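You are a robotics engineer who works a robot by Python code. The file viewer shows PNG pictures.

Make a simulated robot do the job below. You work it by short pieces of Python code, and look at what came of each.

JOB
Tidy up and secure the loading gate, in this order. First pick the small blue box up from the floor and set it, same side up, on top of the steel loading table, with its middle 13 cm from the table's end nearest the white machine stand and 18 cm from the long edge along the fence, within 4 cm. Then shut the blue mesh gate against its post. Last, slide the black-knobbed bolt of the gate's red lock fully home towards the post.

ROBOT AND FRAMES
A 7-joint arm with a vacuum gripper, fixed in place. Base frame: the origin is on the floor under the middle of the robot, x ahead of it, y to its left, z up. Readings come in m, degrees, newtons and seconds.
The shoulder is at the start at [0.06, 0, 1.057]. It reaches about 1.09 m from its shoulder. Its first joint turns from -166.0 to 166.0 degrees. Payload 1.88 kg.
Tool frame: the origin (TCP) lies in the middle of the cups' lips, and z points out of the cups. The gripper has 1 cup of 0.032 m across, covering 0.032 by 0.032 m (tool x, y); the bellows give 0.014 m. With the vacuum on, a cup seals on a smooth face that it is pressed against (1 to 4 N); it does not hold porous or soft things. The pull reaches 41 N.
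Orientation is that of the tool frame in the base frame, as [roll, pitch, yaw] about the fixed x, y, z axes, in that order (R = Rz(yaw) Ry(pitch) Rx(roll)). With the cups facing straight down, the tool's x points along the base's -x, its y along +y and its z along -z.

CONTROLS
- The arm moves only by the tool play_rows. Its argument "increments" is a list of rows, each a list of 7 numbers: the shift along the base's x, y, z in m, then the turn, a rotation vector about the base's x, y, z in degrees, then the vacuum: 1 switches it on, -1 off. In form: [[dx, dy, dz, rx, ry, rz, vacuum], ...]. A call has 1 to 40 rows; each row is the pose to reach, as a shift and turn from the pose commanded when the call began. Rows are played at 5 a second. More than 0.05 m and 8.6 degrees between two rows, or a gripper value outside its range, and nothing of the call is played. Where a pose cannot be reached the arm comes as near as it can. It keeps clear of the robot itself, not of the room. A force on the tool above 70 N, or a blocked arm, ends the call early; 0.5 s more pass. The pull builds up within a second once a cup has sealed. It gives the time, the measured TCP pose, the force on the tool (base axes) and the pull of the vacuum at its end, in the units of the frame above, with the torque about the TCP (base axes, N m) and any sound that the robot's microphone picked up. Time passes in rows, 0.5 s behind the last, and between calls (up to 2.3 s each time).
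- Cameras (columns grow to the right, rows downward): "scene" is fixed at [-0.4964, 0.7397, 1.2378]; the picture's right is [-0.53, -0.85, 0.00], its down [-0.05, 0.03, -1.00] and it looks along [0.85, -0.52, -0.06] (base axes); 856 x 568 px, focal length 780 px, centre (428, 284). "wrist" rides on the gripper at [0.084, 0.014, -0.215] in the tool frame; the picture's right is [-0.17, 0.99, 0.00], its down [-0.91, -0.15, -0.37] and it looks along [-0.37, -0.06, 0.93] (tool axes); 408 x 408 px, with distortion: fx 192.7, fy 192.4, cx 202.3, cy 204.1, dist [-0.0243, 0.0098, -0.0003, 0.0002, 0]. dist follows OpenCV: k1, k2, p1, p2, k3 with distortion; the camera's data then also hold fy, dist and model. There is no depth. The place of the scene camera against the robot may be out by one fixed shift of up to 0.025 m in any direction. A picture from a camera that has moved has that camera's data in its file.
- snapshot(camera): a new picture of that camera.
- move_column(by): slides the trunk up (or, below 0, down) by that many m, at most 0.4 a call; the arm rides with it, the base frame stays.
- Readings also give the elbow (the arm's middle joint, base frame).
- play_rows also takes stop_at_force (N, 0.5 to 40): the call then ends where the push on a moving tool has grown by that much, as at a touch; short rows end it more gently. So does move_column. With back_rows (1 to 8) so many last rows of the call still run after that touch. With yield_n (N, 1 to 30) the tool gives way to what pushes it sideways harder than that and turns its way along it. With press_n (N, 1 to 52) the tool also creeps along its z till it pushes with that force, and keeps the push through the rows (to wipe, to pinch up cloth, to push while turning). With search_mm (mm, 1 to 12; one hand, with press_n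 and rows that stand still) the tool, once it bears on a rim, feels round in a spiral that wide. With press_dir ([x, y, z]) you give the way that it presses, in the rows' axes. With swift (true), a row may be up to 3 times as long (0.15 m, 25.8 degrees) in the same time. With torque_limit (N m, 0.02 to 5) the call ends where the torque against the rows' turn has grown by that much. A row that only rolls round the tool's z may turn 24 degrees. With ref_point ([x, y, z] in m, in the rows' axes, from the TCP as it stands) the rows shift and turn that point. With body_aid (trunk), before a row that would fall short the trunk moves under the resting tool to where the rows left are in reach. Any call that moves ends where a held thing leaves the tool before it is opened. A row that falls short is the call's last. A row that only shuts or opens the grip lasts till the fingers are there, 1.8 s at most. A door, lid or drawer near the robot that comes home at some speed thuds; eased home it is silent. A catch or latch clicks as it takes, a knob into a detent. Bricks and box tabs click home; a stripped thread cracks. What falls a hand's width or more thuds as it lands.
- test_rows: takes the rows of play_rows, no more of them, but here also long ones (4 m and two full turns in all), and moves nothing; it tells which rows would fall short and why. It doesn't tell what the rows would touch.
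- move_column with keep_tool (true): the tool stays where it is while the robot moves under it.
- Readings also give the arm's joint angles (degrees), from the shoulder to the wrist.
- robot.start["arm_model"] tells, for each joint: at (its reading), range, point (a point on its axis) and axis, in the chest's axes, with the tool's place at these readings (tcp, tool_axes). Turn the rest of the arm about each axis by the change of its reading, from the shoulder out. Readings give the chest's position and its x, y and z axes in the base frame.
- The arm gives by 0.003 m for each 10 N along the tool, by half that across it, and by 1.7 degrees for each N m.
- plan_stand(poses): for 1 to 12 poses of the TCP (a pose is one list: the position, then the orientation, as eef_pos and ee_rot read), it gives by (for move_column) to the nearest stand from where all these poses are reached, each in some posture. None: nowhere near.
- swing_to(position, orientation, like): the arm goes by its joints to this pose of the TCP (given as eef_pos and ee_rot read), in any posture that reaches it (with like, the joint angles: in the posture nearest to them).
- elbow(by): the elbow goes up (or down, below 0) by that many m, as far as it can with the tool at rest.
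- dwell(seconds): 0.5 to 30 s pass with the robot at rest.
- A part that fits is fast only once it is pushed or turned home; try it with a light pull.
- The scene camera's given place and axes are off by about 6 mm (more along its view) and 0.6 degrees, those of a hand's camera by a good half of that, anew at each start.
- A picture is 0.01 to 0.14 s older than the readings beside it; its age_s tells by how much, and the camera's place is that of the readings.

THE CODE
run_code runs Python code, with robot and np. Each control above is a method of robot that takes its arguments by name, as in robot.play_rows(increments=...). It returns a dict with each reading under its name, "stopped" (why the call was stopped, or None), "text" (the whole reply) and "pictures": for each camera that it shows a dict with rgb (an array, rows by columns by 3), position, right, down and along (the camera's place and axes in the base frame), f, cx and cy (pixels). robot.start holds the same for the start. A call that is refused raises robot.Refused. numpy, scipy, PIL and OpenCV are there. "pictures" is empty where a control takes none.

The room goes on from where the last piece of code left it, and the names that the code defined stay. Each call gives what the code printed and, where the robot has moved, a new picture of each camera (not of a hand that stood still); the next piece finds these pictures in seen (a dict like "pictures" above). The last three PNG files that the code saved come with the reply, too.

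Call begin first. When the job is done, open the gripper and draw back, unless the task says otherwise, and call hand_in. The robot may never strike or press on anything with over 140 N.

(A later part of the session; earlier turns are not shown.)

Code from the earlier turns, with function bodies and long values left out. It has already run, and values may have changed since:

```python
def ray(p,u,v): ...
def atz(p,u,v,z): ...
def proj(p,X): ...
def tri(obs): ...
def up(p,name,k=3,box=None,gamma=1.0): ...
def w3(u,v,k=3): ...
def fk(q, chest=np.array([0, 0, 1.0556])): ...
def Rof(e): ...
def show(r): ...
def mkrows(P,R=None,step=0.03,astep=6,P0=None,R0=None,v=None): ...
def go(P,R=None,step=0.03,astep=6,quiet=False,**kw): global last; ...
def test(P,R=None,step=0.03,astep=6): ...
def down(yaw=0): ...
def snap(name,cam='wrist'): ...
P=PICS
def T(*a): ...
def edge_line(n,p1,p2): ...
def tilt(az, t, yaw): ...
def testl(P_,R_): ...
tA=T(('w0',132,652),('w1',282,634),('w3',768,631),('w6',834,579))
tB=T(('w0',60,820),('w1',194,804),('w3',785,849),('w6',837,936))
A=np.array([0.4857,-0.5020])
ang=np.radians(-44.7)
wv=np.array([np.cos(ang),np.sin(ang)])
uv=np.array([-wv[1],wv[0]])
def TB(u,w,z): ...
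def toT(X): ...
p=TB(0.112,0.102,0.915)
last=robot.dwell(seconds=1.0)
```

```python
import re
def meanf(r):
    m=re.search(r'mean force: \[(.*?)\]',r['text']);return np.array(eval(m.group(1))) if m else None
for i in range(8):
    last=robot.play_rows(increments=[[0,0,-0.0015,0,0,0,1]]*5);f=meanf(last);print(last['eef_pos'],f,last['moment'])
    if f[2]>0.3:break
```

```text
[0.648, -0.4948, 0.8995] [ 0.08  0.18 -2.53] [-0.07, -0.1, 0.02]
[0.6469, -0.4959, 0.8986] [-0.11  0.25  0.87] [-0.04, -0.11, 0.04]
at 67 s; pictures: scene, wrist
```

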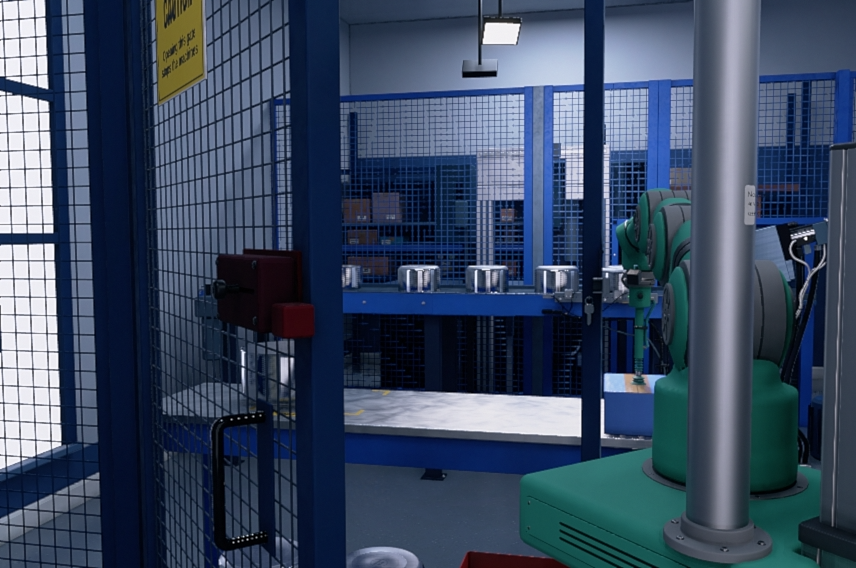

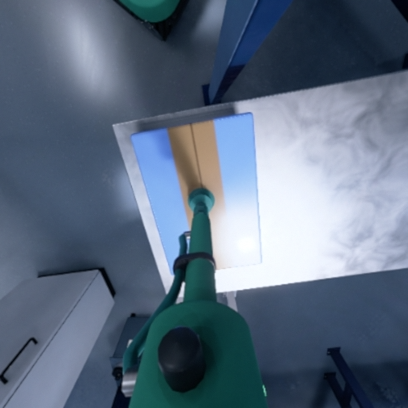

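```python
vac=-1
last=robot.play_rows(increments=[[0,0,0,0,0,0,-1]]*6);show(last)
go(TB(0.116,0.104,0.92),down(-44.7),step=0.005)
go(TB(0.10,0.048,0.935),down(-44.7),step=0.012)
up(snap('w9'),'w9.png')
```

```text
{'clock': 69.2, 'eef_pos': [0.6476, -0.4962, 0.8954], 'ee_rot': [-180.0, -0.3, 135.2], 'contact_force': [0.4, -0.6, 2.0], 'moment': [0.03, 0.01, -0.02], 'pull': 0.1, 'joint angles': [40.2, 70.1, 0.0, 29.0, -29.7, 97.4, -25.1], 'elbow': [0.354, -0.2475, 1.2243], 'chest position': [0.0012, 0.0011, 1.1249], 'stopped': None}
  >> ['mean force: [0.21, -0.21, 1.8]', "joints allow a turn about the tool's z of: [200.0, -140.0]"]
{'clock': 71.4, 'eef_pos': [0.6412, -0.4917, 0.9204], 'ee_rot': [179.9, 0.3, 135.3], 'contact_force': [0.5, 1.2, 0.4], 'moment': [-0.01, -0.03, 0.02], 'pull': 0.1, 'joint angles': [40.3, 63.9, 2.3, 33.9, -28.7, 95.3, -24.3], 'elbow': [0.3482, -0.2403, 1.2589], 'chest position': [0.0011, 0.0011, 1.1249], 'stopped': None}
  >> ["joints allow a turn about the tool's z of: [200.0, -140.0]"]
{'clock': 72.8, 'eef_pos': [0.5896, -0.4645, 0.934], 'ee_rot': [180.0, -0.1, 135.2], 'contact_force': [-0.1, -0.1, 0.5], 'moment': [0.03, -0.02, 0.0], 'pull': 0.1, 'joint angles': [41.3, 45.5, 12.4, 52.3, -23.8, 82.8, -20.3], 'elbow': [0.3087, -0.215, 1.3342], 'chest position': [0.001, 0.0011, 1.1249], 'stopped': None}
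  >> ["joints allow a turn about the tool's z of: [190.0, -150.0]"]
at 73 s; pictures: scene, wrist, w9.png
```

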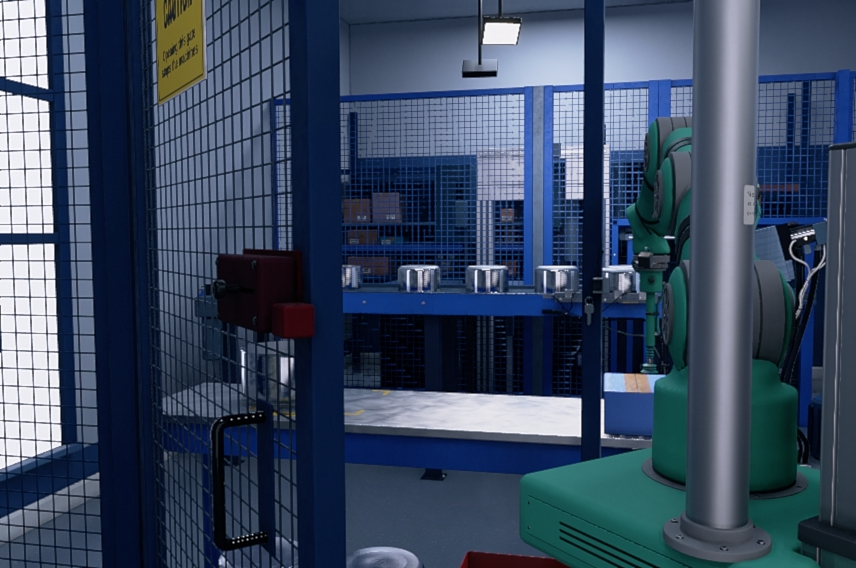

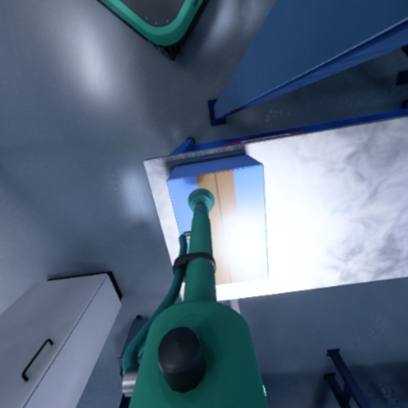

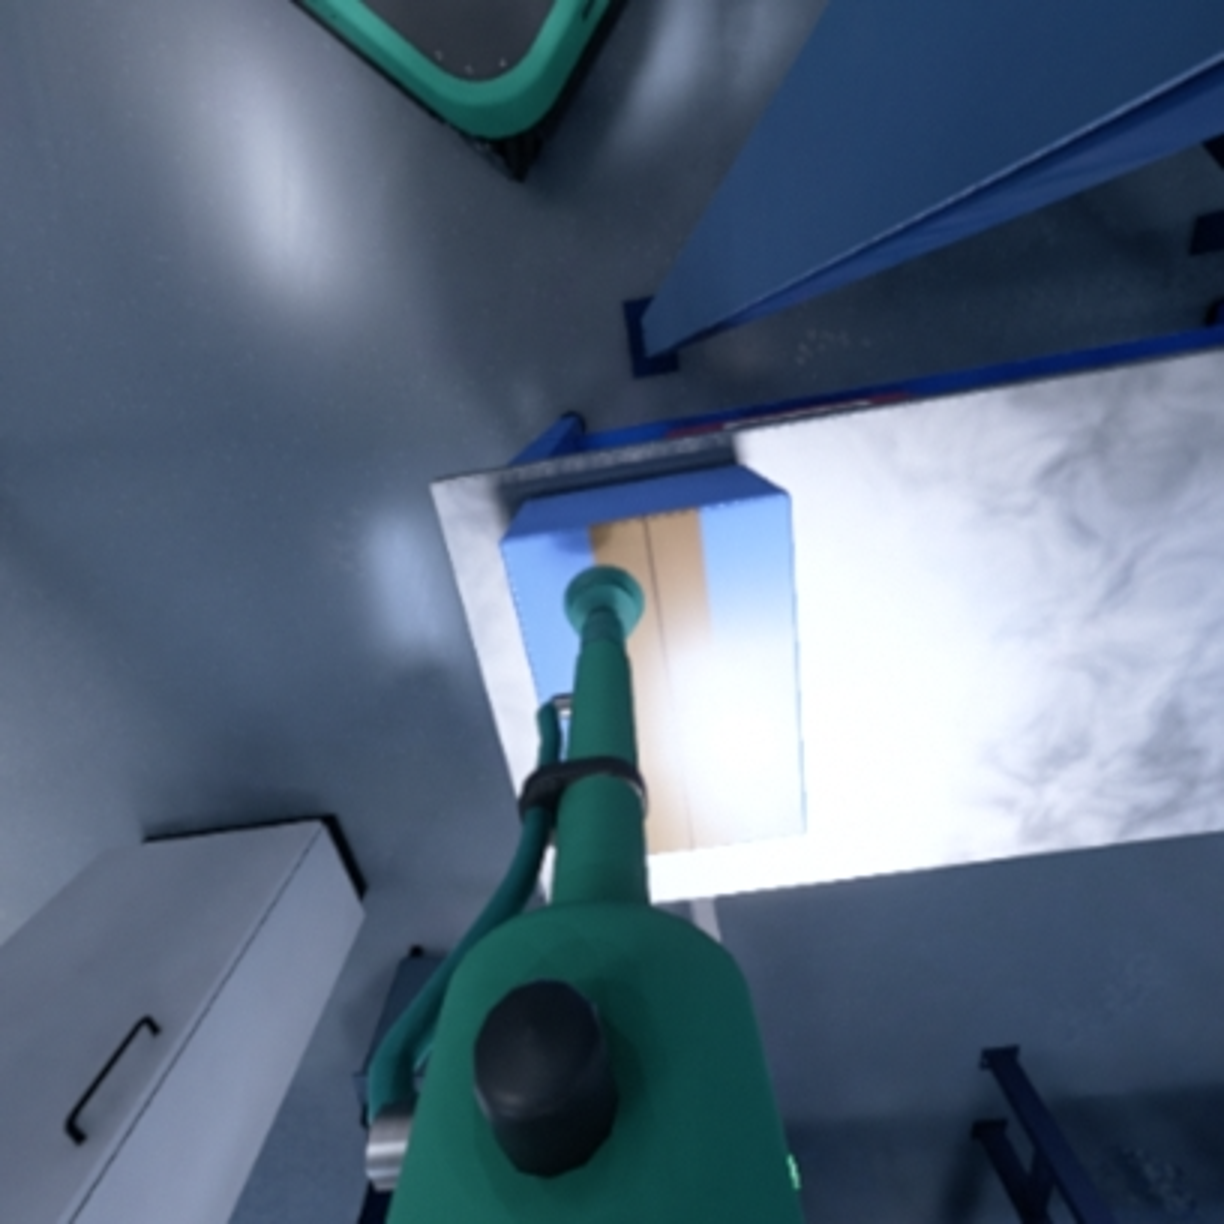

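```python
print(T(('w6',834,579),('w9',431,485)),T(('w6',834,579),('w9',431,485),('w3',768,631),('w1',282,634)))
for zt in [0.80,0.81]:
    print('table',[toT(atz(P['w9'],*w3(*q),zt)) for q in [(431,485),(1220,350),(515,790),(1220,831),(650,903)]])
    print('box bottom',[toT(atz(P['w9'],*w3(*q),zt)) for q in [(524,501),(739,464)]])
for zb in [0.89,0.90]:
    print('box top',[toT(atz(P['w9'],*w3(*q),zb)) for q in [(500,543),(790,493),(806,832)]])
```

```text
(array([ 0.4859, -0.5021,  0.7991]), [0.0009, 0.0009]) (array([ 0.4852, -0.5024,  0.8025]), [0.0018, 0.0016, 0.0026, 0.0037])
table [array([-0.   ,  0.001,  0.8  ]), array([0.4533, 0.0015, 0.8   ]), array([-0.0014,  0.2294,  0.8   ]), array([0.5322, 0.3623, 0.8   ]), array([0.0818, 0.3604, 0.8   ])]
box bottom [array([0.0529, 0.0198, 0.8   ]), array([0.1831, 0.0195, 0.8   ])]
table [array([ 0.0032, -0.0002,  0.81  ]), array([0.4436, 0.0003, 0.81  ]), array([0.0019, 0.2217, 0.81  ]), array([0.5202, 0.3508, 0.81  ]), array([0.0827, 0.349 , 0.81  ])]
box bottom [array([0.0547, 0.0181, 0.81  ]), array([0.1811, 0.0179, 0.81  ])]
box top [array([0.0535, 0.0219, 0.89  ]), array([0.1868, 0.0211, 0.89  ]), array([0.1863, 0.2178, 0.89  ])]
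box top [array([0.0558, 0.0196, 0.9   ]), array([0.184 , 0.0188, 0.9   ]), array([0.1836, 0.2079, 0.9   ])]
at 73 s; pictures: none, as the robot has not moved
```

```python
go(TB(0.107,0.046,0.912),down(-44.7),step=0.006)
go(TB(0.107,0.046,0.885),down(-44.7),step=0.002,stop_at_force=3)
vac=1
last=robot.play_rows(increments=[[0,0,0,0,0,0,1]]*6);show(last)
print(toT(np.array(last['eef_pos'])))
```

```text
{'clock': 74.0, 'eef_pos': [0.5938, -0.4581, 0.9152], 'ee_rot': [180.0, -0.2, 135.3], 'contact_force': [-0.2, 0.1, 0.2], 'moment': [-0.02, 0.04, 0.0], 'pull': 0.1, 'joint angles': [40.7, 46.2, 13.5, 52.5, -22.9, 80.4, -18.9], 'elbow': [0.3144, -0.2171, 1.3315], 'chest position': [0.001, 0.0012, 1.1249], 'stopped': None}
  >> ["joints allow a turn about the tool's z of: [190.0, -150.0]"]
{'clock': 77.4, 'eef_pos': [0.5929, -0.4589, 0.8941], 'ee_rot': [180.0, -0.1, 135.3], 'contact_force': [0.1, 0.4, 1.7], 'moment': [0.02, 0.02, -0.03], 'pull': 0.0, 'joint angles': [40.7, 47.0, 14.5, 52.6, -22.0, 77.8, -17.9], 'elbow': [0.3125, -0.2212, 1.3207], 'chest position': [0.001, 0.0013, 1.1249], 'stopped': "stopped in row 15: the force on the tool changed by as much as was asked; the commanded pose now lies on the row's line, as far along as the tool got"}
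  >> ["joints allow a turn about the tool's z of: [190.0, -150.0]", "stopped in row 15: the force on the tool changed by as much as was asked; the commanded pose now lies on the row's line, as far along as the tool got"]
{'clock': 79.1, 'eef_pos': [0.5925, -0.4579, 0.8938], 'ee_rot': [180.0, 0.3, 135.3], 'contact_force': [1.2, -1.2, 1.0], 'moment': [0.01, 0.04, -0.02], 'pull': 40.8, 'joint angles': [40.7, 46.5, 14.9, 53.1, -21.6, 76.9, -17.7], 'elbow': [0.3125, -0.2201, 1.3216], 'chest position': [-0.0014, 0.0012, 1.1253], 'stopped': None}
  >> ['mean force: [1.35, -0.67, 1.24]', "joints allow a turn about the tool's z of: [190.0, -150.0]"]
[0.1065 0.0449 0.8938]
at 79 s; pictures: scene, wrist
```

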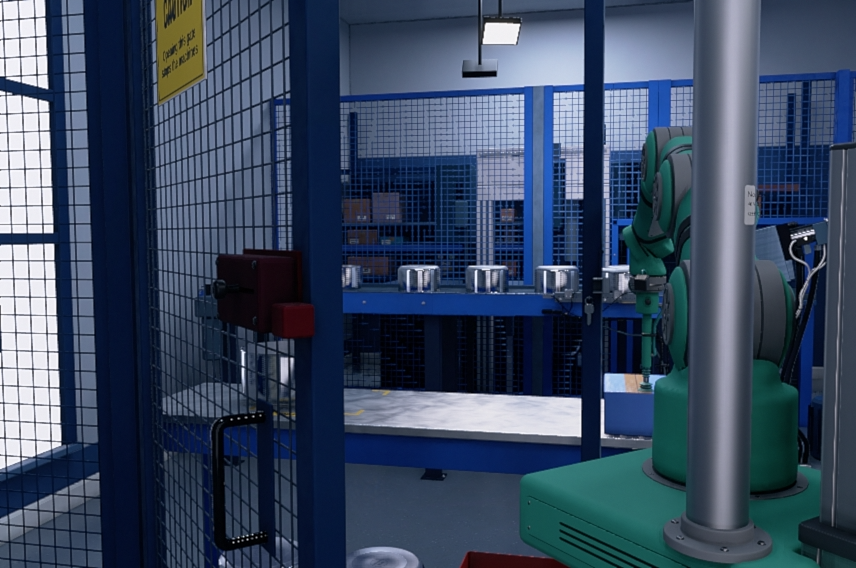

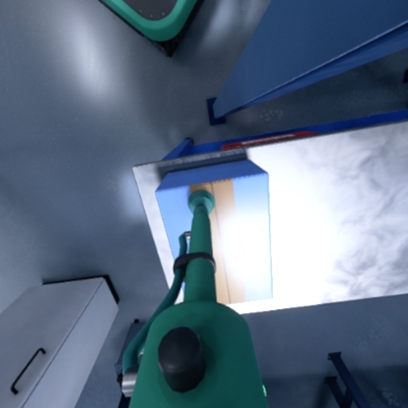

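```python
go(TB(0.1175,0.109,0.8985),down(-44.7),step=0.003,stop_at_force=14)
print(toT(np.array(last['eef_pos'])))
last=robot.dwell(seconds=1.0);show(last)
up(snap('w10'),'w10.png')
```

```text
{'clock': 84.0, 'eef_pos': [0.6468, -0.4951, 0.8963], 'ee_rot': [180.0, -0.1, 135.8], 'contact_force': [-0.9, -0.1, -4.2], 'moment': [0.01, -0.05, 0.01], 'pull': 40.4, 'joint angles': [40.2, 68.9, 0.6, 30.4, -29.1, 96.1, -25.0], 'elbow': [0.3518, -0.2488, 1.2278], 'chest position': [-0.0012, 0.0011, 1.1253], 'stopped': None}
  >> ["joints allow a turn about the tool's z of: [200.0, -140.0]"]
[0.1182 0.1097 0.8963]
{'clock': 85.0, 'eef_pos': [0.6466, -0.495, 0.8965], 'ee_rot': [180.0, -0.1, 135.8], 'contact_force': [-1.4, 0.7, -2.2], 'moment': [-0.03, -0.05, 0.04], 'pull': 40.7, 'joint angles': [40.2, 68.8, 0.7, 30.5, -29.0, 96.0, -25.0], 'elbow': [0.3521, -0.247, 1.2293], 'chest position': [-0.0014, 0.0012, 1.1253], 'stopped': None}
  >> ['mean force: [-1.16, 0.8, -2.5]']
at 85 s; pictures: scene, wrist, w10.png
```

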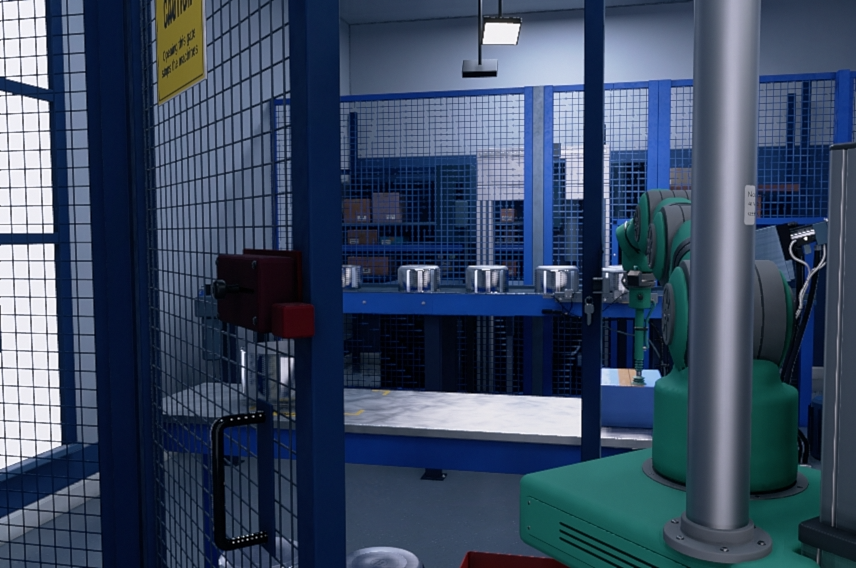

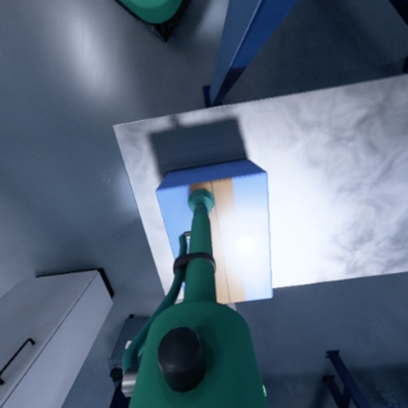

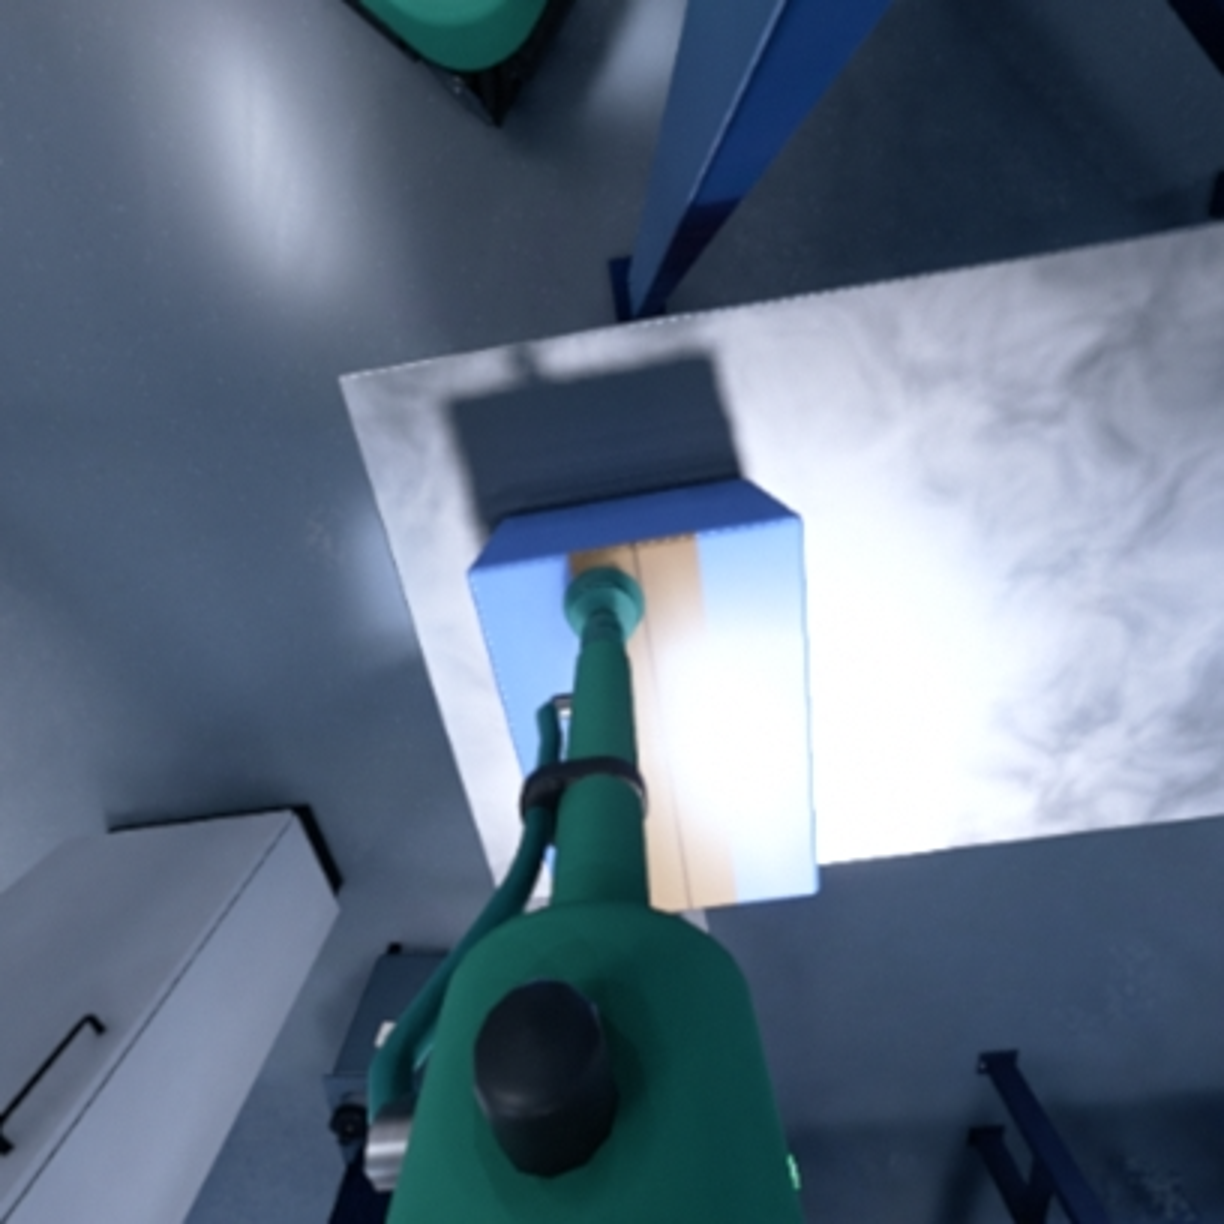

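```python
last=robot.play_rows(increments=[[0,0,-0.002,0,0,0,1]]*4);print(meanf(last))
vac=-1
last=robot.play_rows(increments=[[0,0,0,0,0,0,-1]]*6);show(last)
go(TB(0.116,0.103,0.922),down(-44.7),step=0.005,quiet=True)
go(TB(0.0,0.07,1.0),down(-44.7),step=0.015)
up(snap('w11'),'w11.png')
```

```text
[-0.33  0.34  1.1 ]
{'clock': 88.3, 'eef_pos': [0.6471, -0.4962, 0.8934], 'ee_rot': [-179.8, -0.3, 135.6], 'contact_force': [0.8, -0.1, 3.2], 'moment': [0.0, 0.0, 0.0], 'pull': 0.0, 'joint angles': [40.2, 69.8, 0.2, 29.7, -29.4, 96.7, -25.1], 'elbow': [0.3591, -0.2481, 1.2255], 'chest position': [0.0012, -0.0013, 1.1258], 'stopped': None}
  >> ['mean force: [-0.35, 0.37, 2.94]', "joints allow a turn about the tool's z of: [200.0, -140.0]"]
{'clock': 93.2, 'eef_pos': [0.5354, -0.5511, 0.9999], 'ee_rot': [179.8, 0.1, 135.6], 'contact_force': [-0.3, 0.4, -0.9], 'moment': [-0.02, 0.03, 0.0], 'pull': 0.1, 'joint angles': [49.3, 52.0, 3.5, 43.6, -29.2, 96.9, -34.3], 'elbow': [0.2834, -0.2597, 1.3294], 'chest position': [0.001, -0.0014, 1.1258], 'stopped': None}
  >> ["joints allow a turn about the tool's z of: [210.0, -130.0]"]
at 93 s; pictures: scene, wrist, w11.png
```

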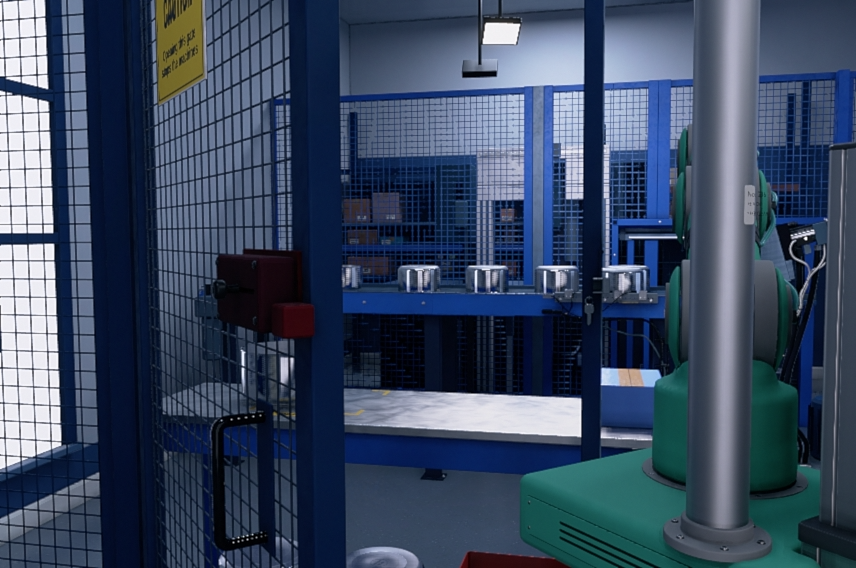

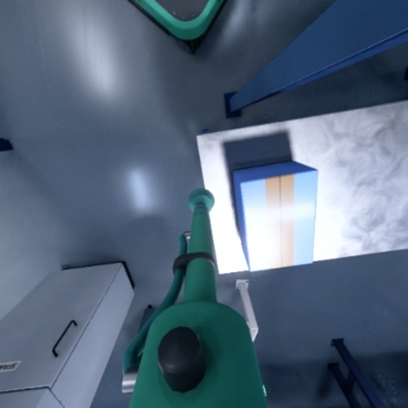

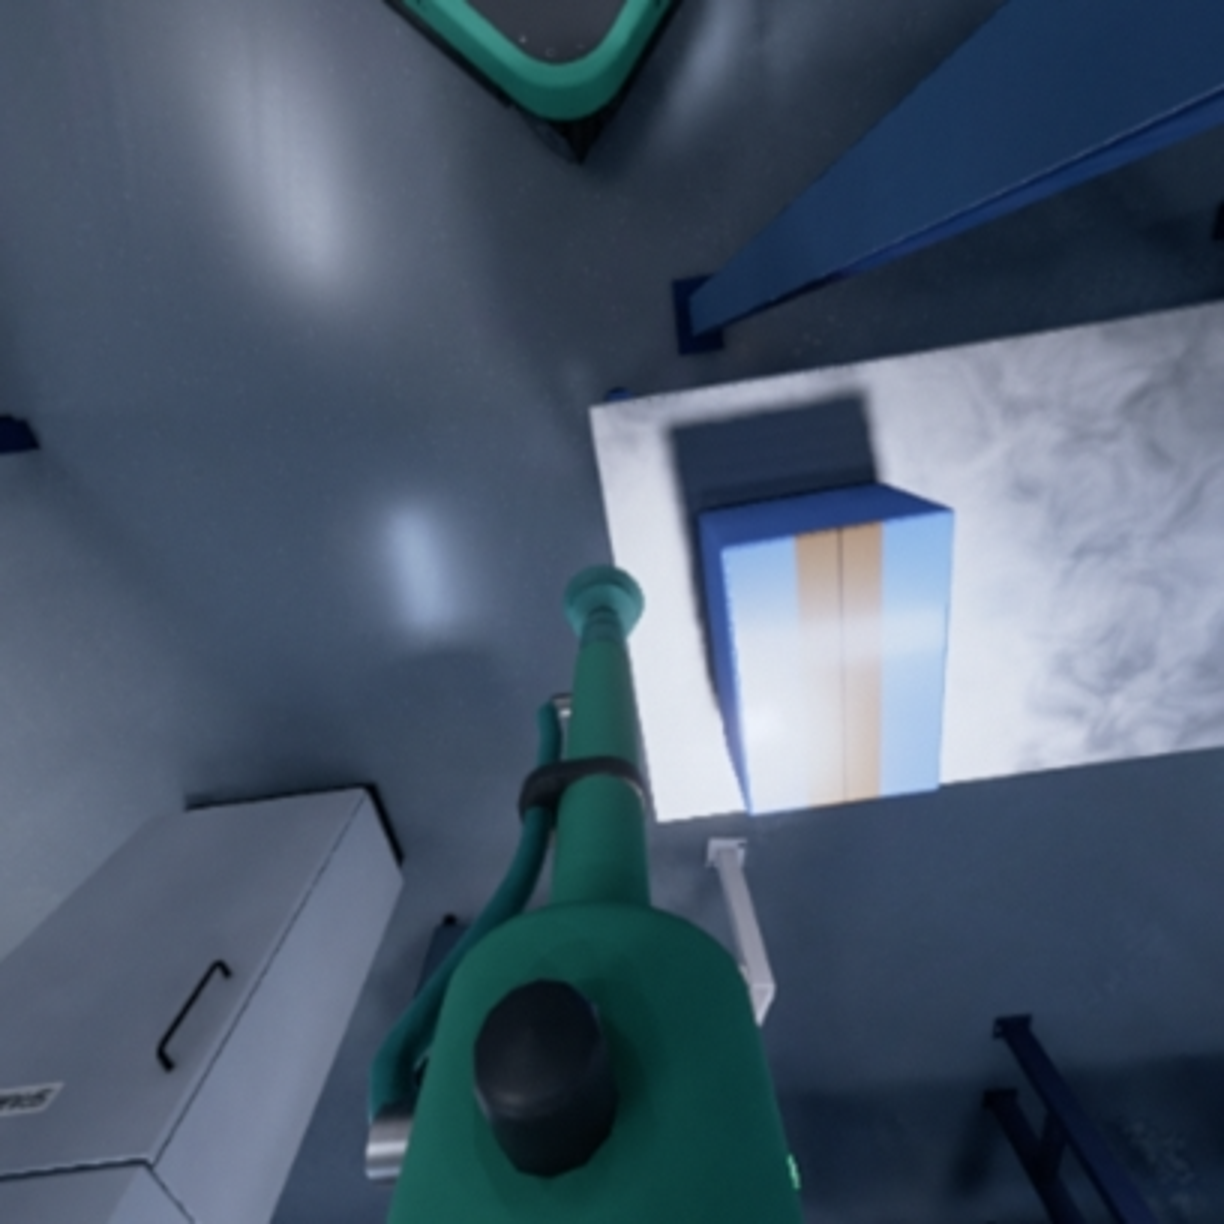

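```python
print('table',[toT(atz(P['w11'],*w3(*q),0.802)) for q in [(589,408),(657,822),(1220,301)]])
print('bottom',[toT(atz(P['w11'],*w3(*q),0.802)) for q in [(698,512),(877,483)]])
C=np.array([toT(atz(P['w11'],*w3(*q),0.893)) for q in [(722,548),(954,511),(939,790),(752,813)]]);print(C,C.mean(0))
go([0.30,-0.42,1.12],down(-45),step=0.025)
go([0.28,-0.22,1.25],down(-20),step=0.025)
last=robot.move_column(by=-0.06);show(last)
go([0.32,0.0,1.25],down(30),step=0.025)
up(snap('w12'),'w12.png',gamma=0.7)
```

```text
table [array([ 0.0004, -0.0003,  0.802 ]), array([0.0002, 0.357 , 0.802 ]), array([ 0.4085, -0.0006,  0.802 ])]
bottom [array([0.0653, 0.0817, 0.802 ]), array([0.1926, 0.0812, 0.802 ])]
[[0.0653 0.0828 0.893 ]
 [0.1962 0.0822 0.893 ]
 [0.1989 0.2792 0.893 ]
 [0.0698 0.2772 0.893 ]] [0.1326 0.1803 0.893 ]
{'clock': 96.7, 'eef_pos': [0.299, -0.4203, 1.1188], 'ee_rot': [179.9, -0.2, 135.1], 'contact_force': [-0.6, -0.9, 0.1], 'moment': [0.01, 0.04, -0.04], 'pull': 0.1, 'joint angles': [60.3, 3.0, 14.3, 89.8, -25.2, 86.7, -40.6], 'elbow': [0.1124, -0.0925, 1.4999], 'chest position': [0.0006, -0.0005, 1.1244], 'stopped': None}
  >> ["joints allow a turn about the tool's z of: [210.0, -130.0]"]
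{'clock': 99.3, 'eef_pos': [0.2813, -0.2193, 1.2507], 'ee_rot': [-179.7, 0.2, 159.7], 'contact_force': [0.2, 0.0, -0.8], 'moment': [0.0, 0.0, -0.01], 'pull': 0.2, 'joint angles': [44.6, -19.4, 6.3, 102.6, -35.6, 109.8, -59.7], 'elbow': [0.0074, 0.0492, 1.517], 'chest position': [-0.0009, 0.0004, 1.1254], 'stopped': None}
  >> ["joints allow a turn about the tool's z of: [230.0, -110.0]"]
{'clock': 100.6, 'eef_pos': [0.2801, -0.2185, 1.1916], 'ee_rot': [-179.8, 0.2, 159.7], 'contact_force': [1.0, 0.1, -0.1], 'moment': [0.03, 0.01, -0.02], 'pull': 0.0, 'joint angles': [44.6, -19.5, 6.4, 102.5, -35.7, 110.0, -59.8], 'elbow': [0.0086, 0.0487, 1.4559], 'chest position': [-0.0003, -0.0, 1.0663], 'stopped': None}
{'clock': 103.6, 'eef_pos': [0.3223, 0.0015, 1.2498], 'ee_rot': [-179.9, 0.2, -150.0], 'contact_force': [-0.5, -1.2, 0.4], 'moment': [-0.01, -0.01, -0.01], 'pull': 0.1, 'joint angles': [0.0, -22.3, 1.5, 100.5, -43.7, 124.7, -73.6], 'elbow': [-0.0499, 0.0037, 1.4489], 'chest position': [-0.0004, 0.0002, 1.0663], 'stopped': None}
  >> ["joints allow a turn about the tool's z of: [240.0, -90.0]"]
at 104 s; pictures: scene, wrist, w12.png
```

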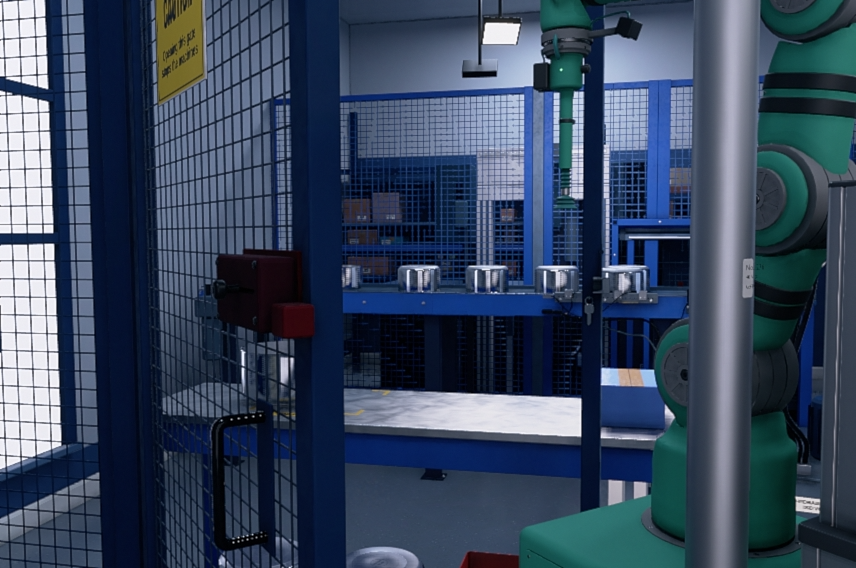

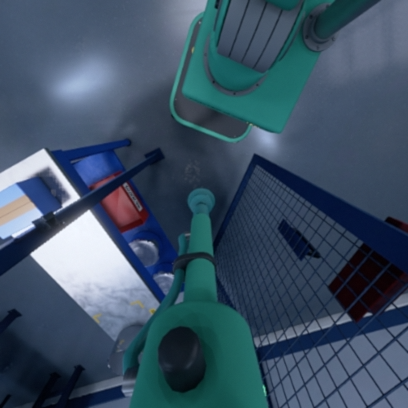

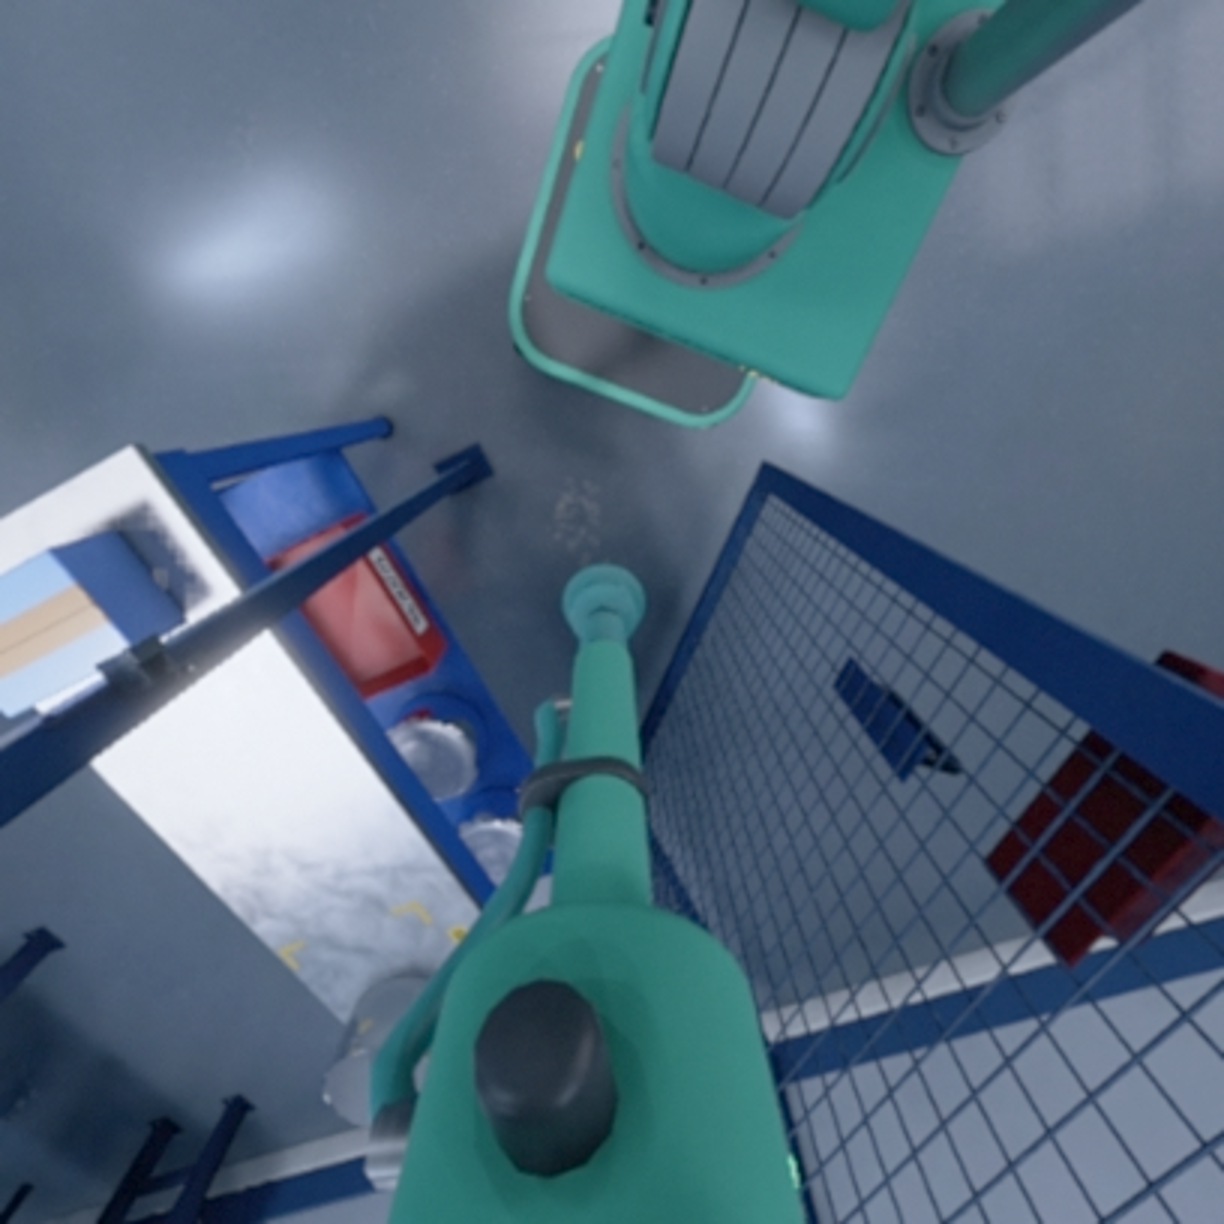

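```python
print('mast',T(('w0',497,0),('w12',965,85)))
print('hinge post foot',T(('w1',793,707),('w2',997,556),('w3',1165,385)))
print('gate bottom corner',T(('w0',680,379),('w1',779,367),('w2',824,239),('w3',909,68),('w12',765,461)))
print('carriage corner',T(('w1',802,270),('w2',886,90),('w12',840,398)))
R=tilt(15,45,15)
p=np.array([0.30,0.0,1.50])+R.apply([0,0,0.306]);print(p)
test(p,R)
go(p,R)
up(snap('w13'),'w13.png',gamma=0.7)
up(snap('s13','scene'),'s13.png',k=6,box=(190,230,360,360),gamma=0.55)
```

```text
mast (array([-0.0535,  0.1614,  0.8889]), [0.0074, 0.0074])
hinge post foot (array([ 1.234 ,  0.3834, -0.0016]), [0.013, 0.0077, 0.0092])
gate bottom corner (array([0.2793, 0.362 , 0.1349]), [0.0017, 0.0017, 0.0039, 0.0015, 0.003])
carriage corner (array([0.1739, 0.1989, 0.8401]), [0.0014, 0.0007, 0.0015])
[0.509  0.056  1.2836]
every row is in reach
{'clock': 105.6, 'eef_pos': [0.5085, 0.0551, 1.2837], 'ee_rot': [-180.0, 44.8, -165.3], 'contact_force': [0.3, 0.5, -0.5], 'moment': [-0.02, -0.01, -0.01], 'pull': 0.0, 'joint angles': [0.3, -31.5, 10.3, 107.0, -2.5, 59.9, -35.4], 'elbow': [-0.0802, 0.0016, 1.4331], 'chest position': [-0.0006, 0.0002, 1.0663], 'stopped': None}
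  >> ["joints allow a turn about the tool's z of: [200.0, -130.0]"]
at 106 s; pictures: scene, wrist, w13.png, s13.png
```

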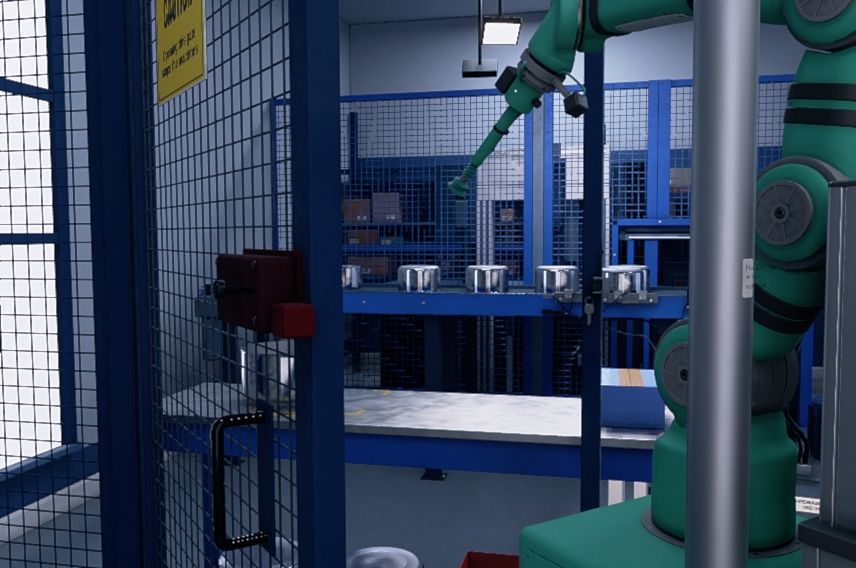

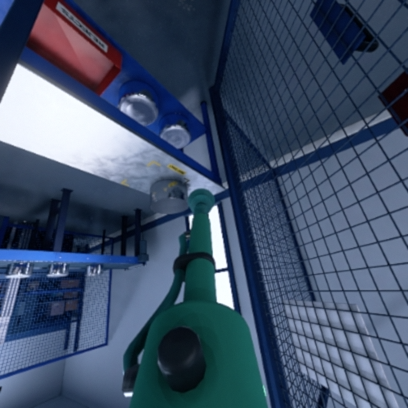

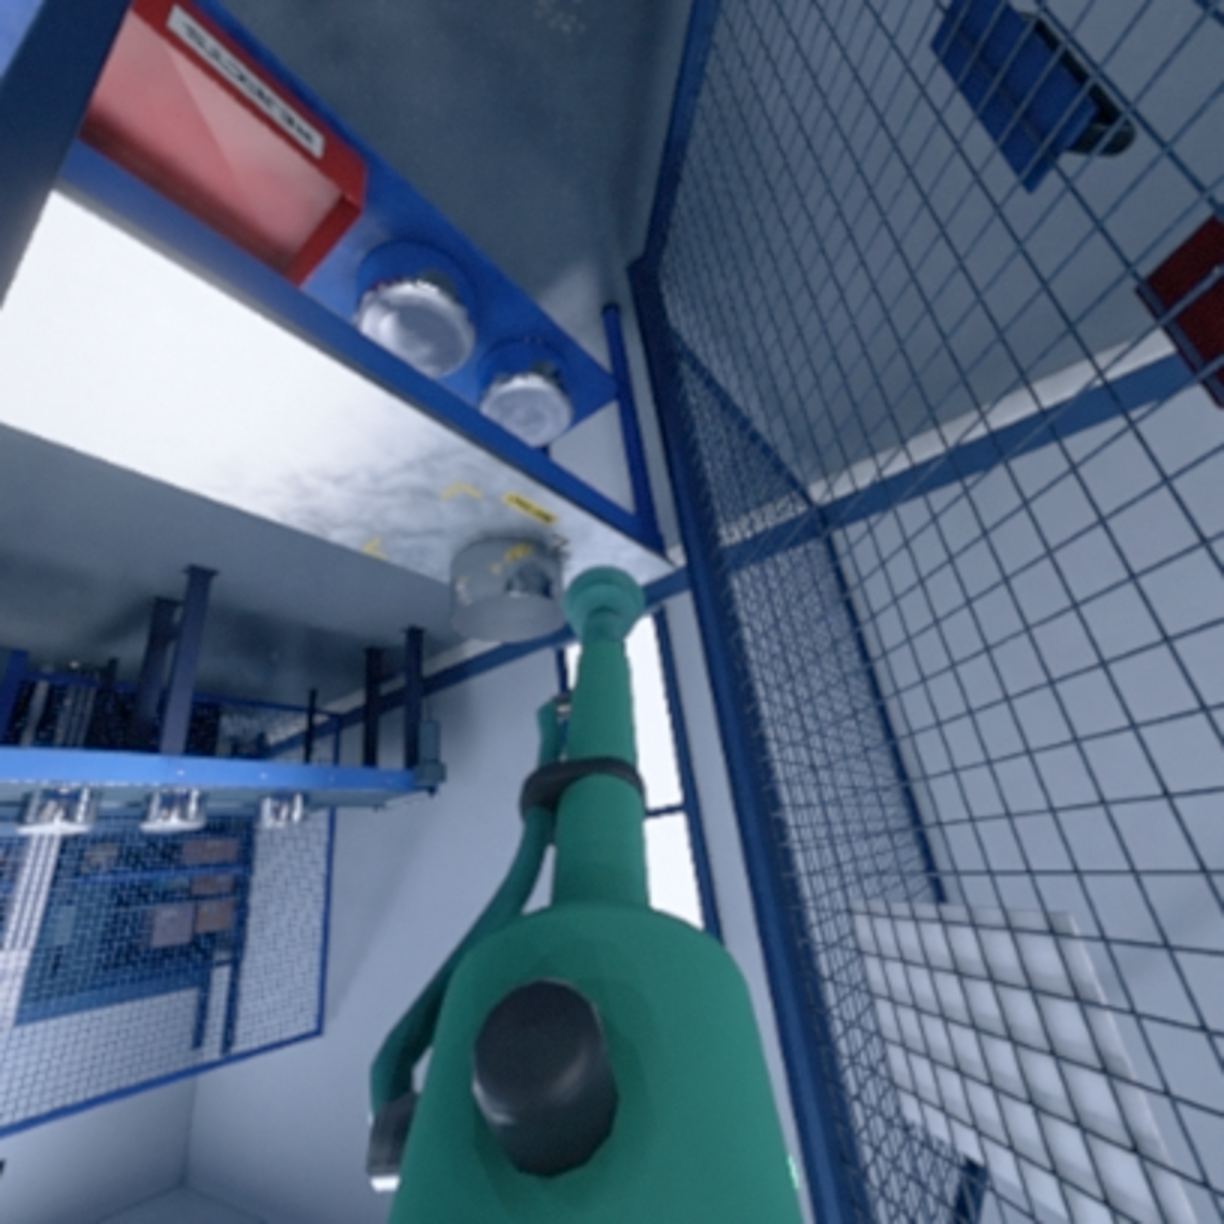

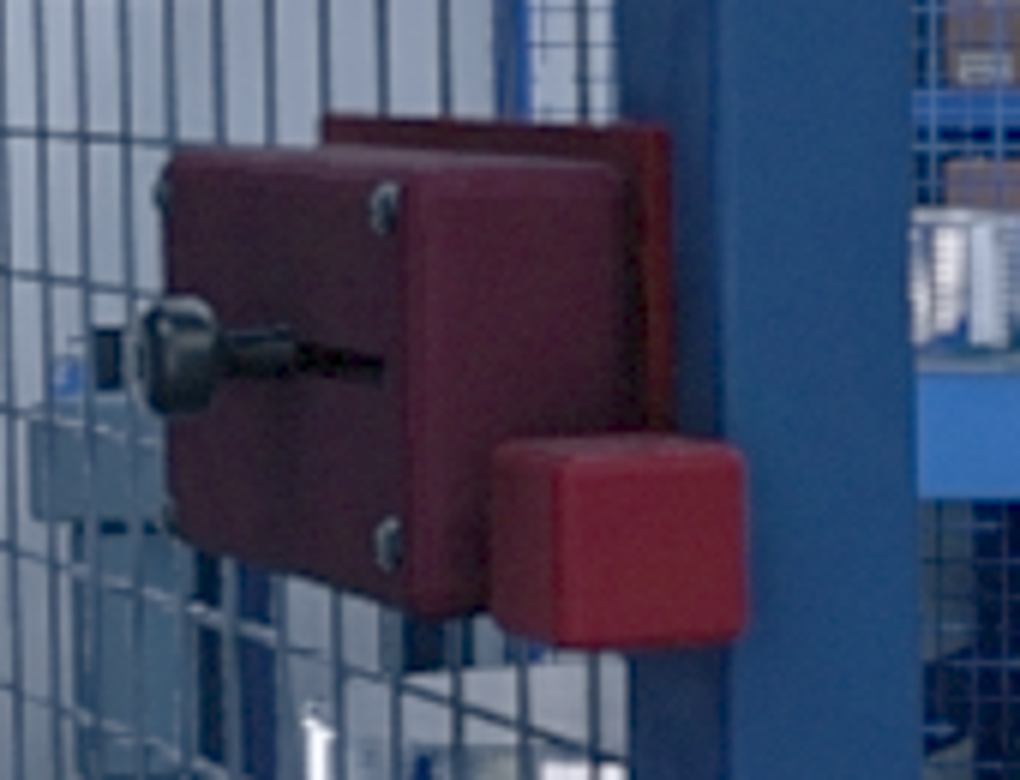

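```python
def rows_path(poses):
    P0=np.array(last['eef_pos']);R0=Rof(last['ee_rot'])
    return [list(map(float,np.r_[np.array(p)-P0,(R*R0.inv()).as_rotvec(degrees=True),vac])) for p,R in poses]
def pol(r,az,z): return np.array([0.06+r*np.cos(np.radians(az)),r*np.sin(np.radians(az)),z])
go(pol(0.26,5,1.2),down(5))
poses=[(pol(0.26,az,1.2),down(az)) for az in np.arange(8,83,3.)]
rows=rows_path(poses);t=robot.test_rows(increments=rows);print(t['text'])
if 'every row' in t['text']:
    last=robot.play_rows(increments=rows);show(last)
    up(snap('w14'),'w14.png',gamma=0.7)
```

```text
{'clock': 107.6, 'eef_pos': [0.3164, 0.0222, 1.1992], 'ee_rot': [179.6, 0.3, -174.7], 'contact_force': [0.1, 0.3, 1.0], 'moment': [-0.01, 0.06, 0.01], 'pull': 0.1, 'joint angles': [-4.3, -26.5, 5.7, 107.2, -37.3, 114.2, -38.7], 'elbow': [-0.0587, -0.0071, 1.442], 'chest position': [-0.0005, 0.0002, 1.0663], 'stopped': None}
  >> ["joints allow a turn about the tool's z of: [210.0, -130.0]"]
every row is in reach
{'clock': 113.0, 'eef_pos': [0.1055, 0.2562, 1.1997], 'ee_rot': [-179.7, -0.1, -100.4], 'contact_force': [0.1, 0.1, -0.6], 'moment': [-0.01, 0.0, 0.03], 'pull': 0.1, 'joint angles': [-80.0, -26.2, 5.9, 106.7, -38.3, 114.8, -37.6], 'elbow': [0.0393, -0.1158, 1.4453], 'chest position': [-0.0005, 0.0003, 1.0663], 'stopped': None}
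  >> ["joints allow a turn about the tool's z of: [210.0, -130.0]"]
at 113 s; pictures: scene, wrist, w14.png
```

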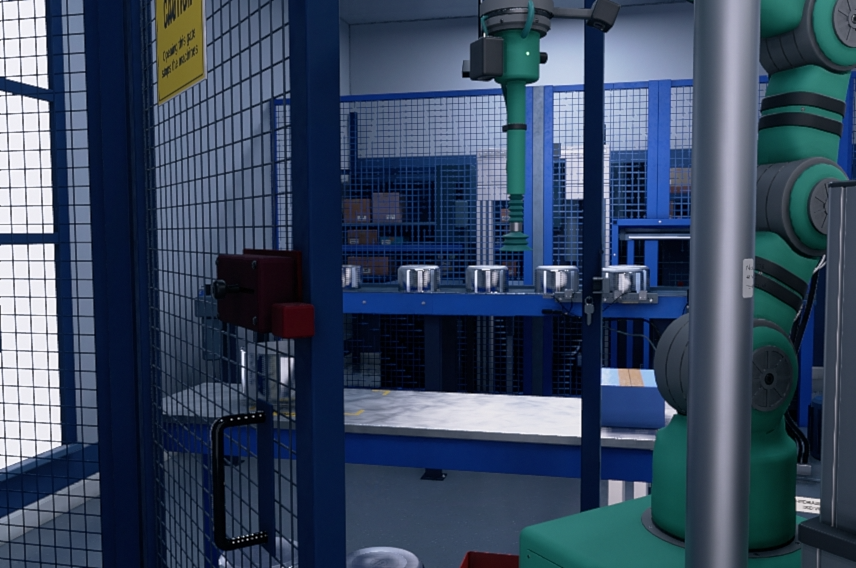

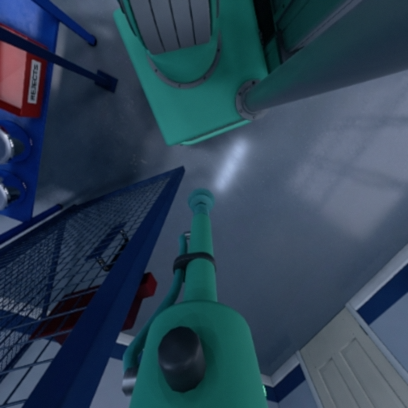

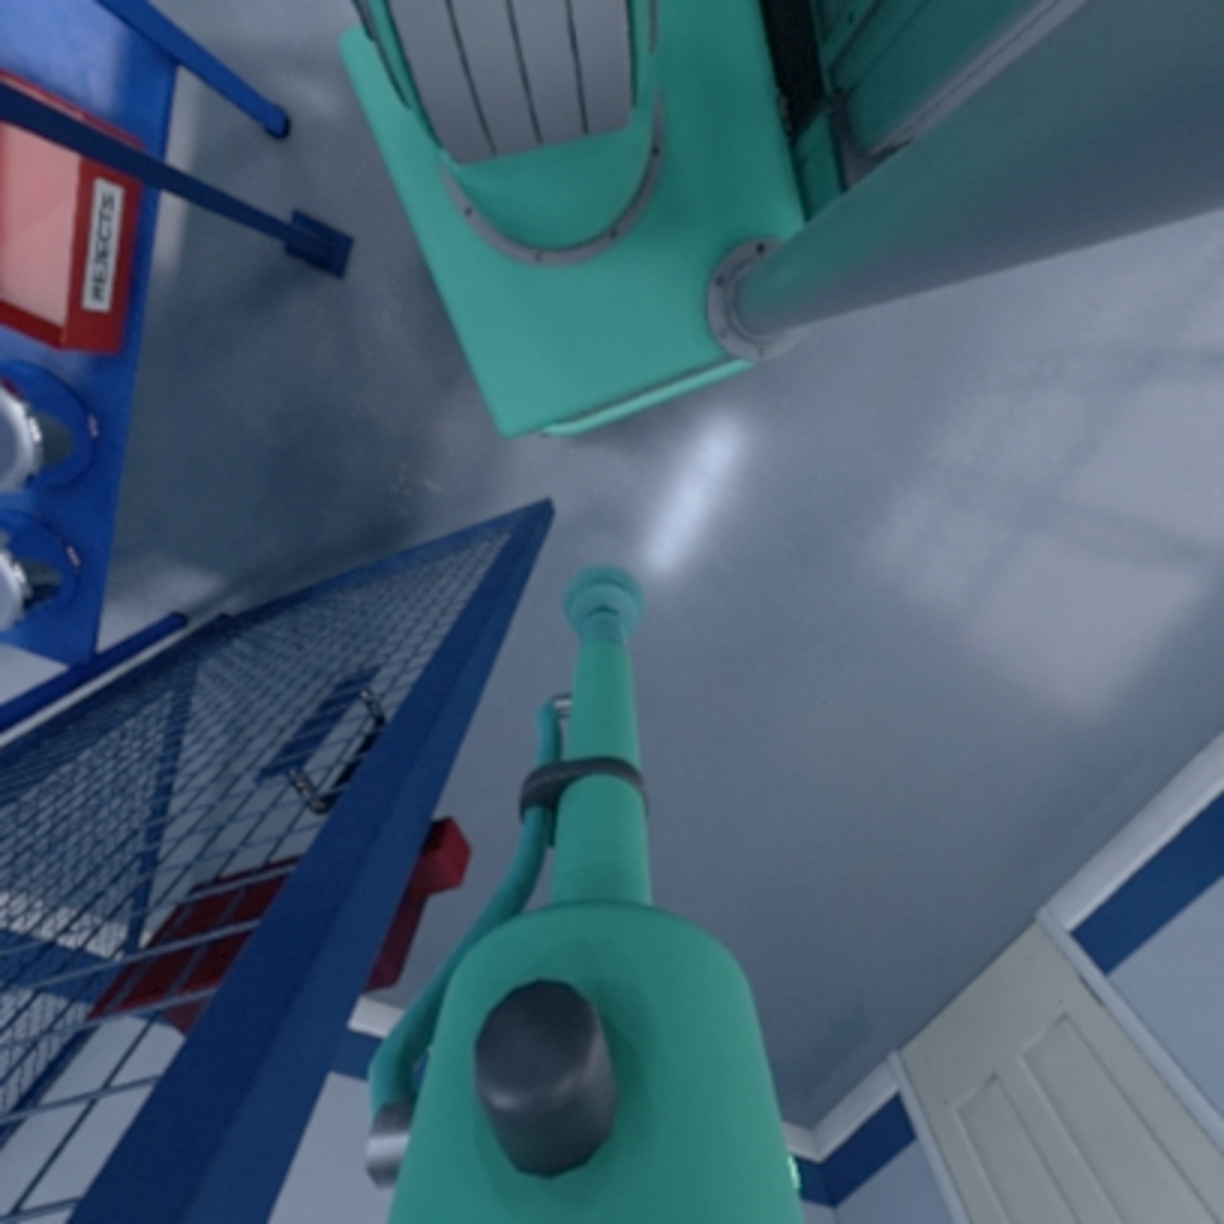

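```python
go(pol(0.6,82,1.15),down(60),step=0.025)
up(snap('w15'),'w15.png',gamma=0.6)
R=tilt(-20,35,20)
p=pol(0.62,82,1.46)+R.apply([0,0,0.306]);print(p)
test(p,R)
```

```text
{'clock': 116.9, 'eef_pos': [0.1458, 0.5935, 1.1519], 'ee_rot': [-179.9, -0.5, -119.6], 'contact_force': [0.1, 0.2, -0.7], 'moment': [0.01, 0.02, 0.0], 'pull': 0.0, 'joint angles': [-81.7, 26.4, 3.0, 57.1, -37.8, 114.8, -16.7], 'elbow': [0.0917, 0.2156, 1.3971], 'chest position': [-0.0014, 0.0024, 1.0643], 'stopped': None}
  >> ["joints allow a turn about the tool's z of: [190.0, -150.0]"]
[0.3112 0.5539 1.2093]
every row is in reach
at 117 s; pictures: scene, wrist, w15.png
```

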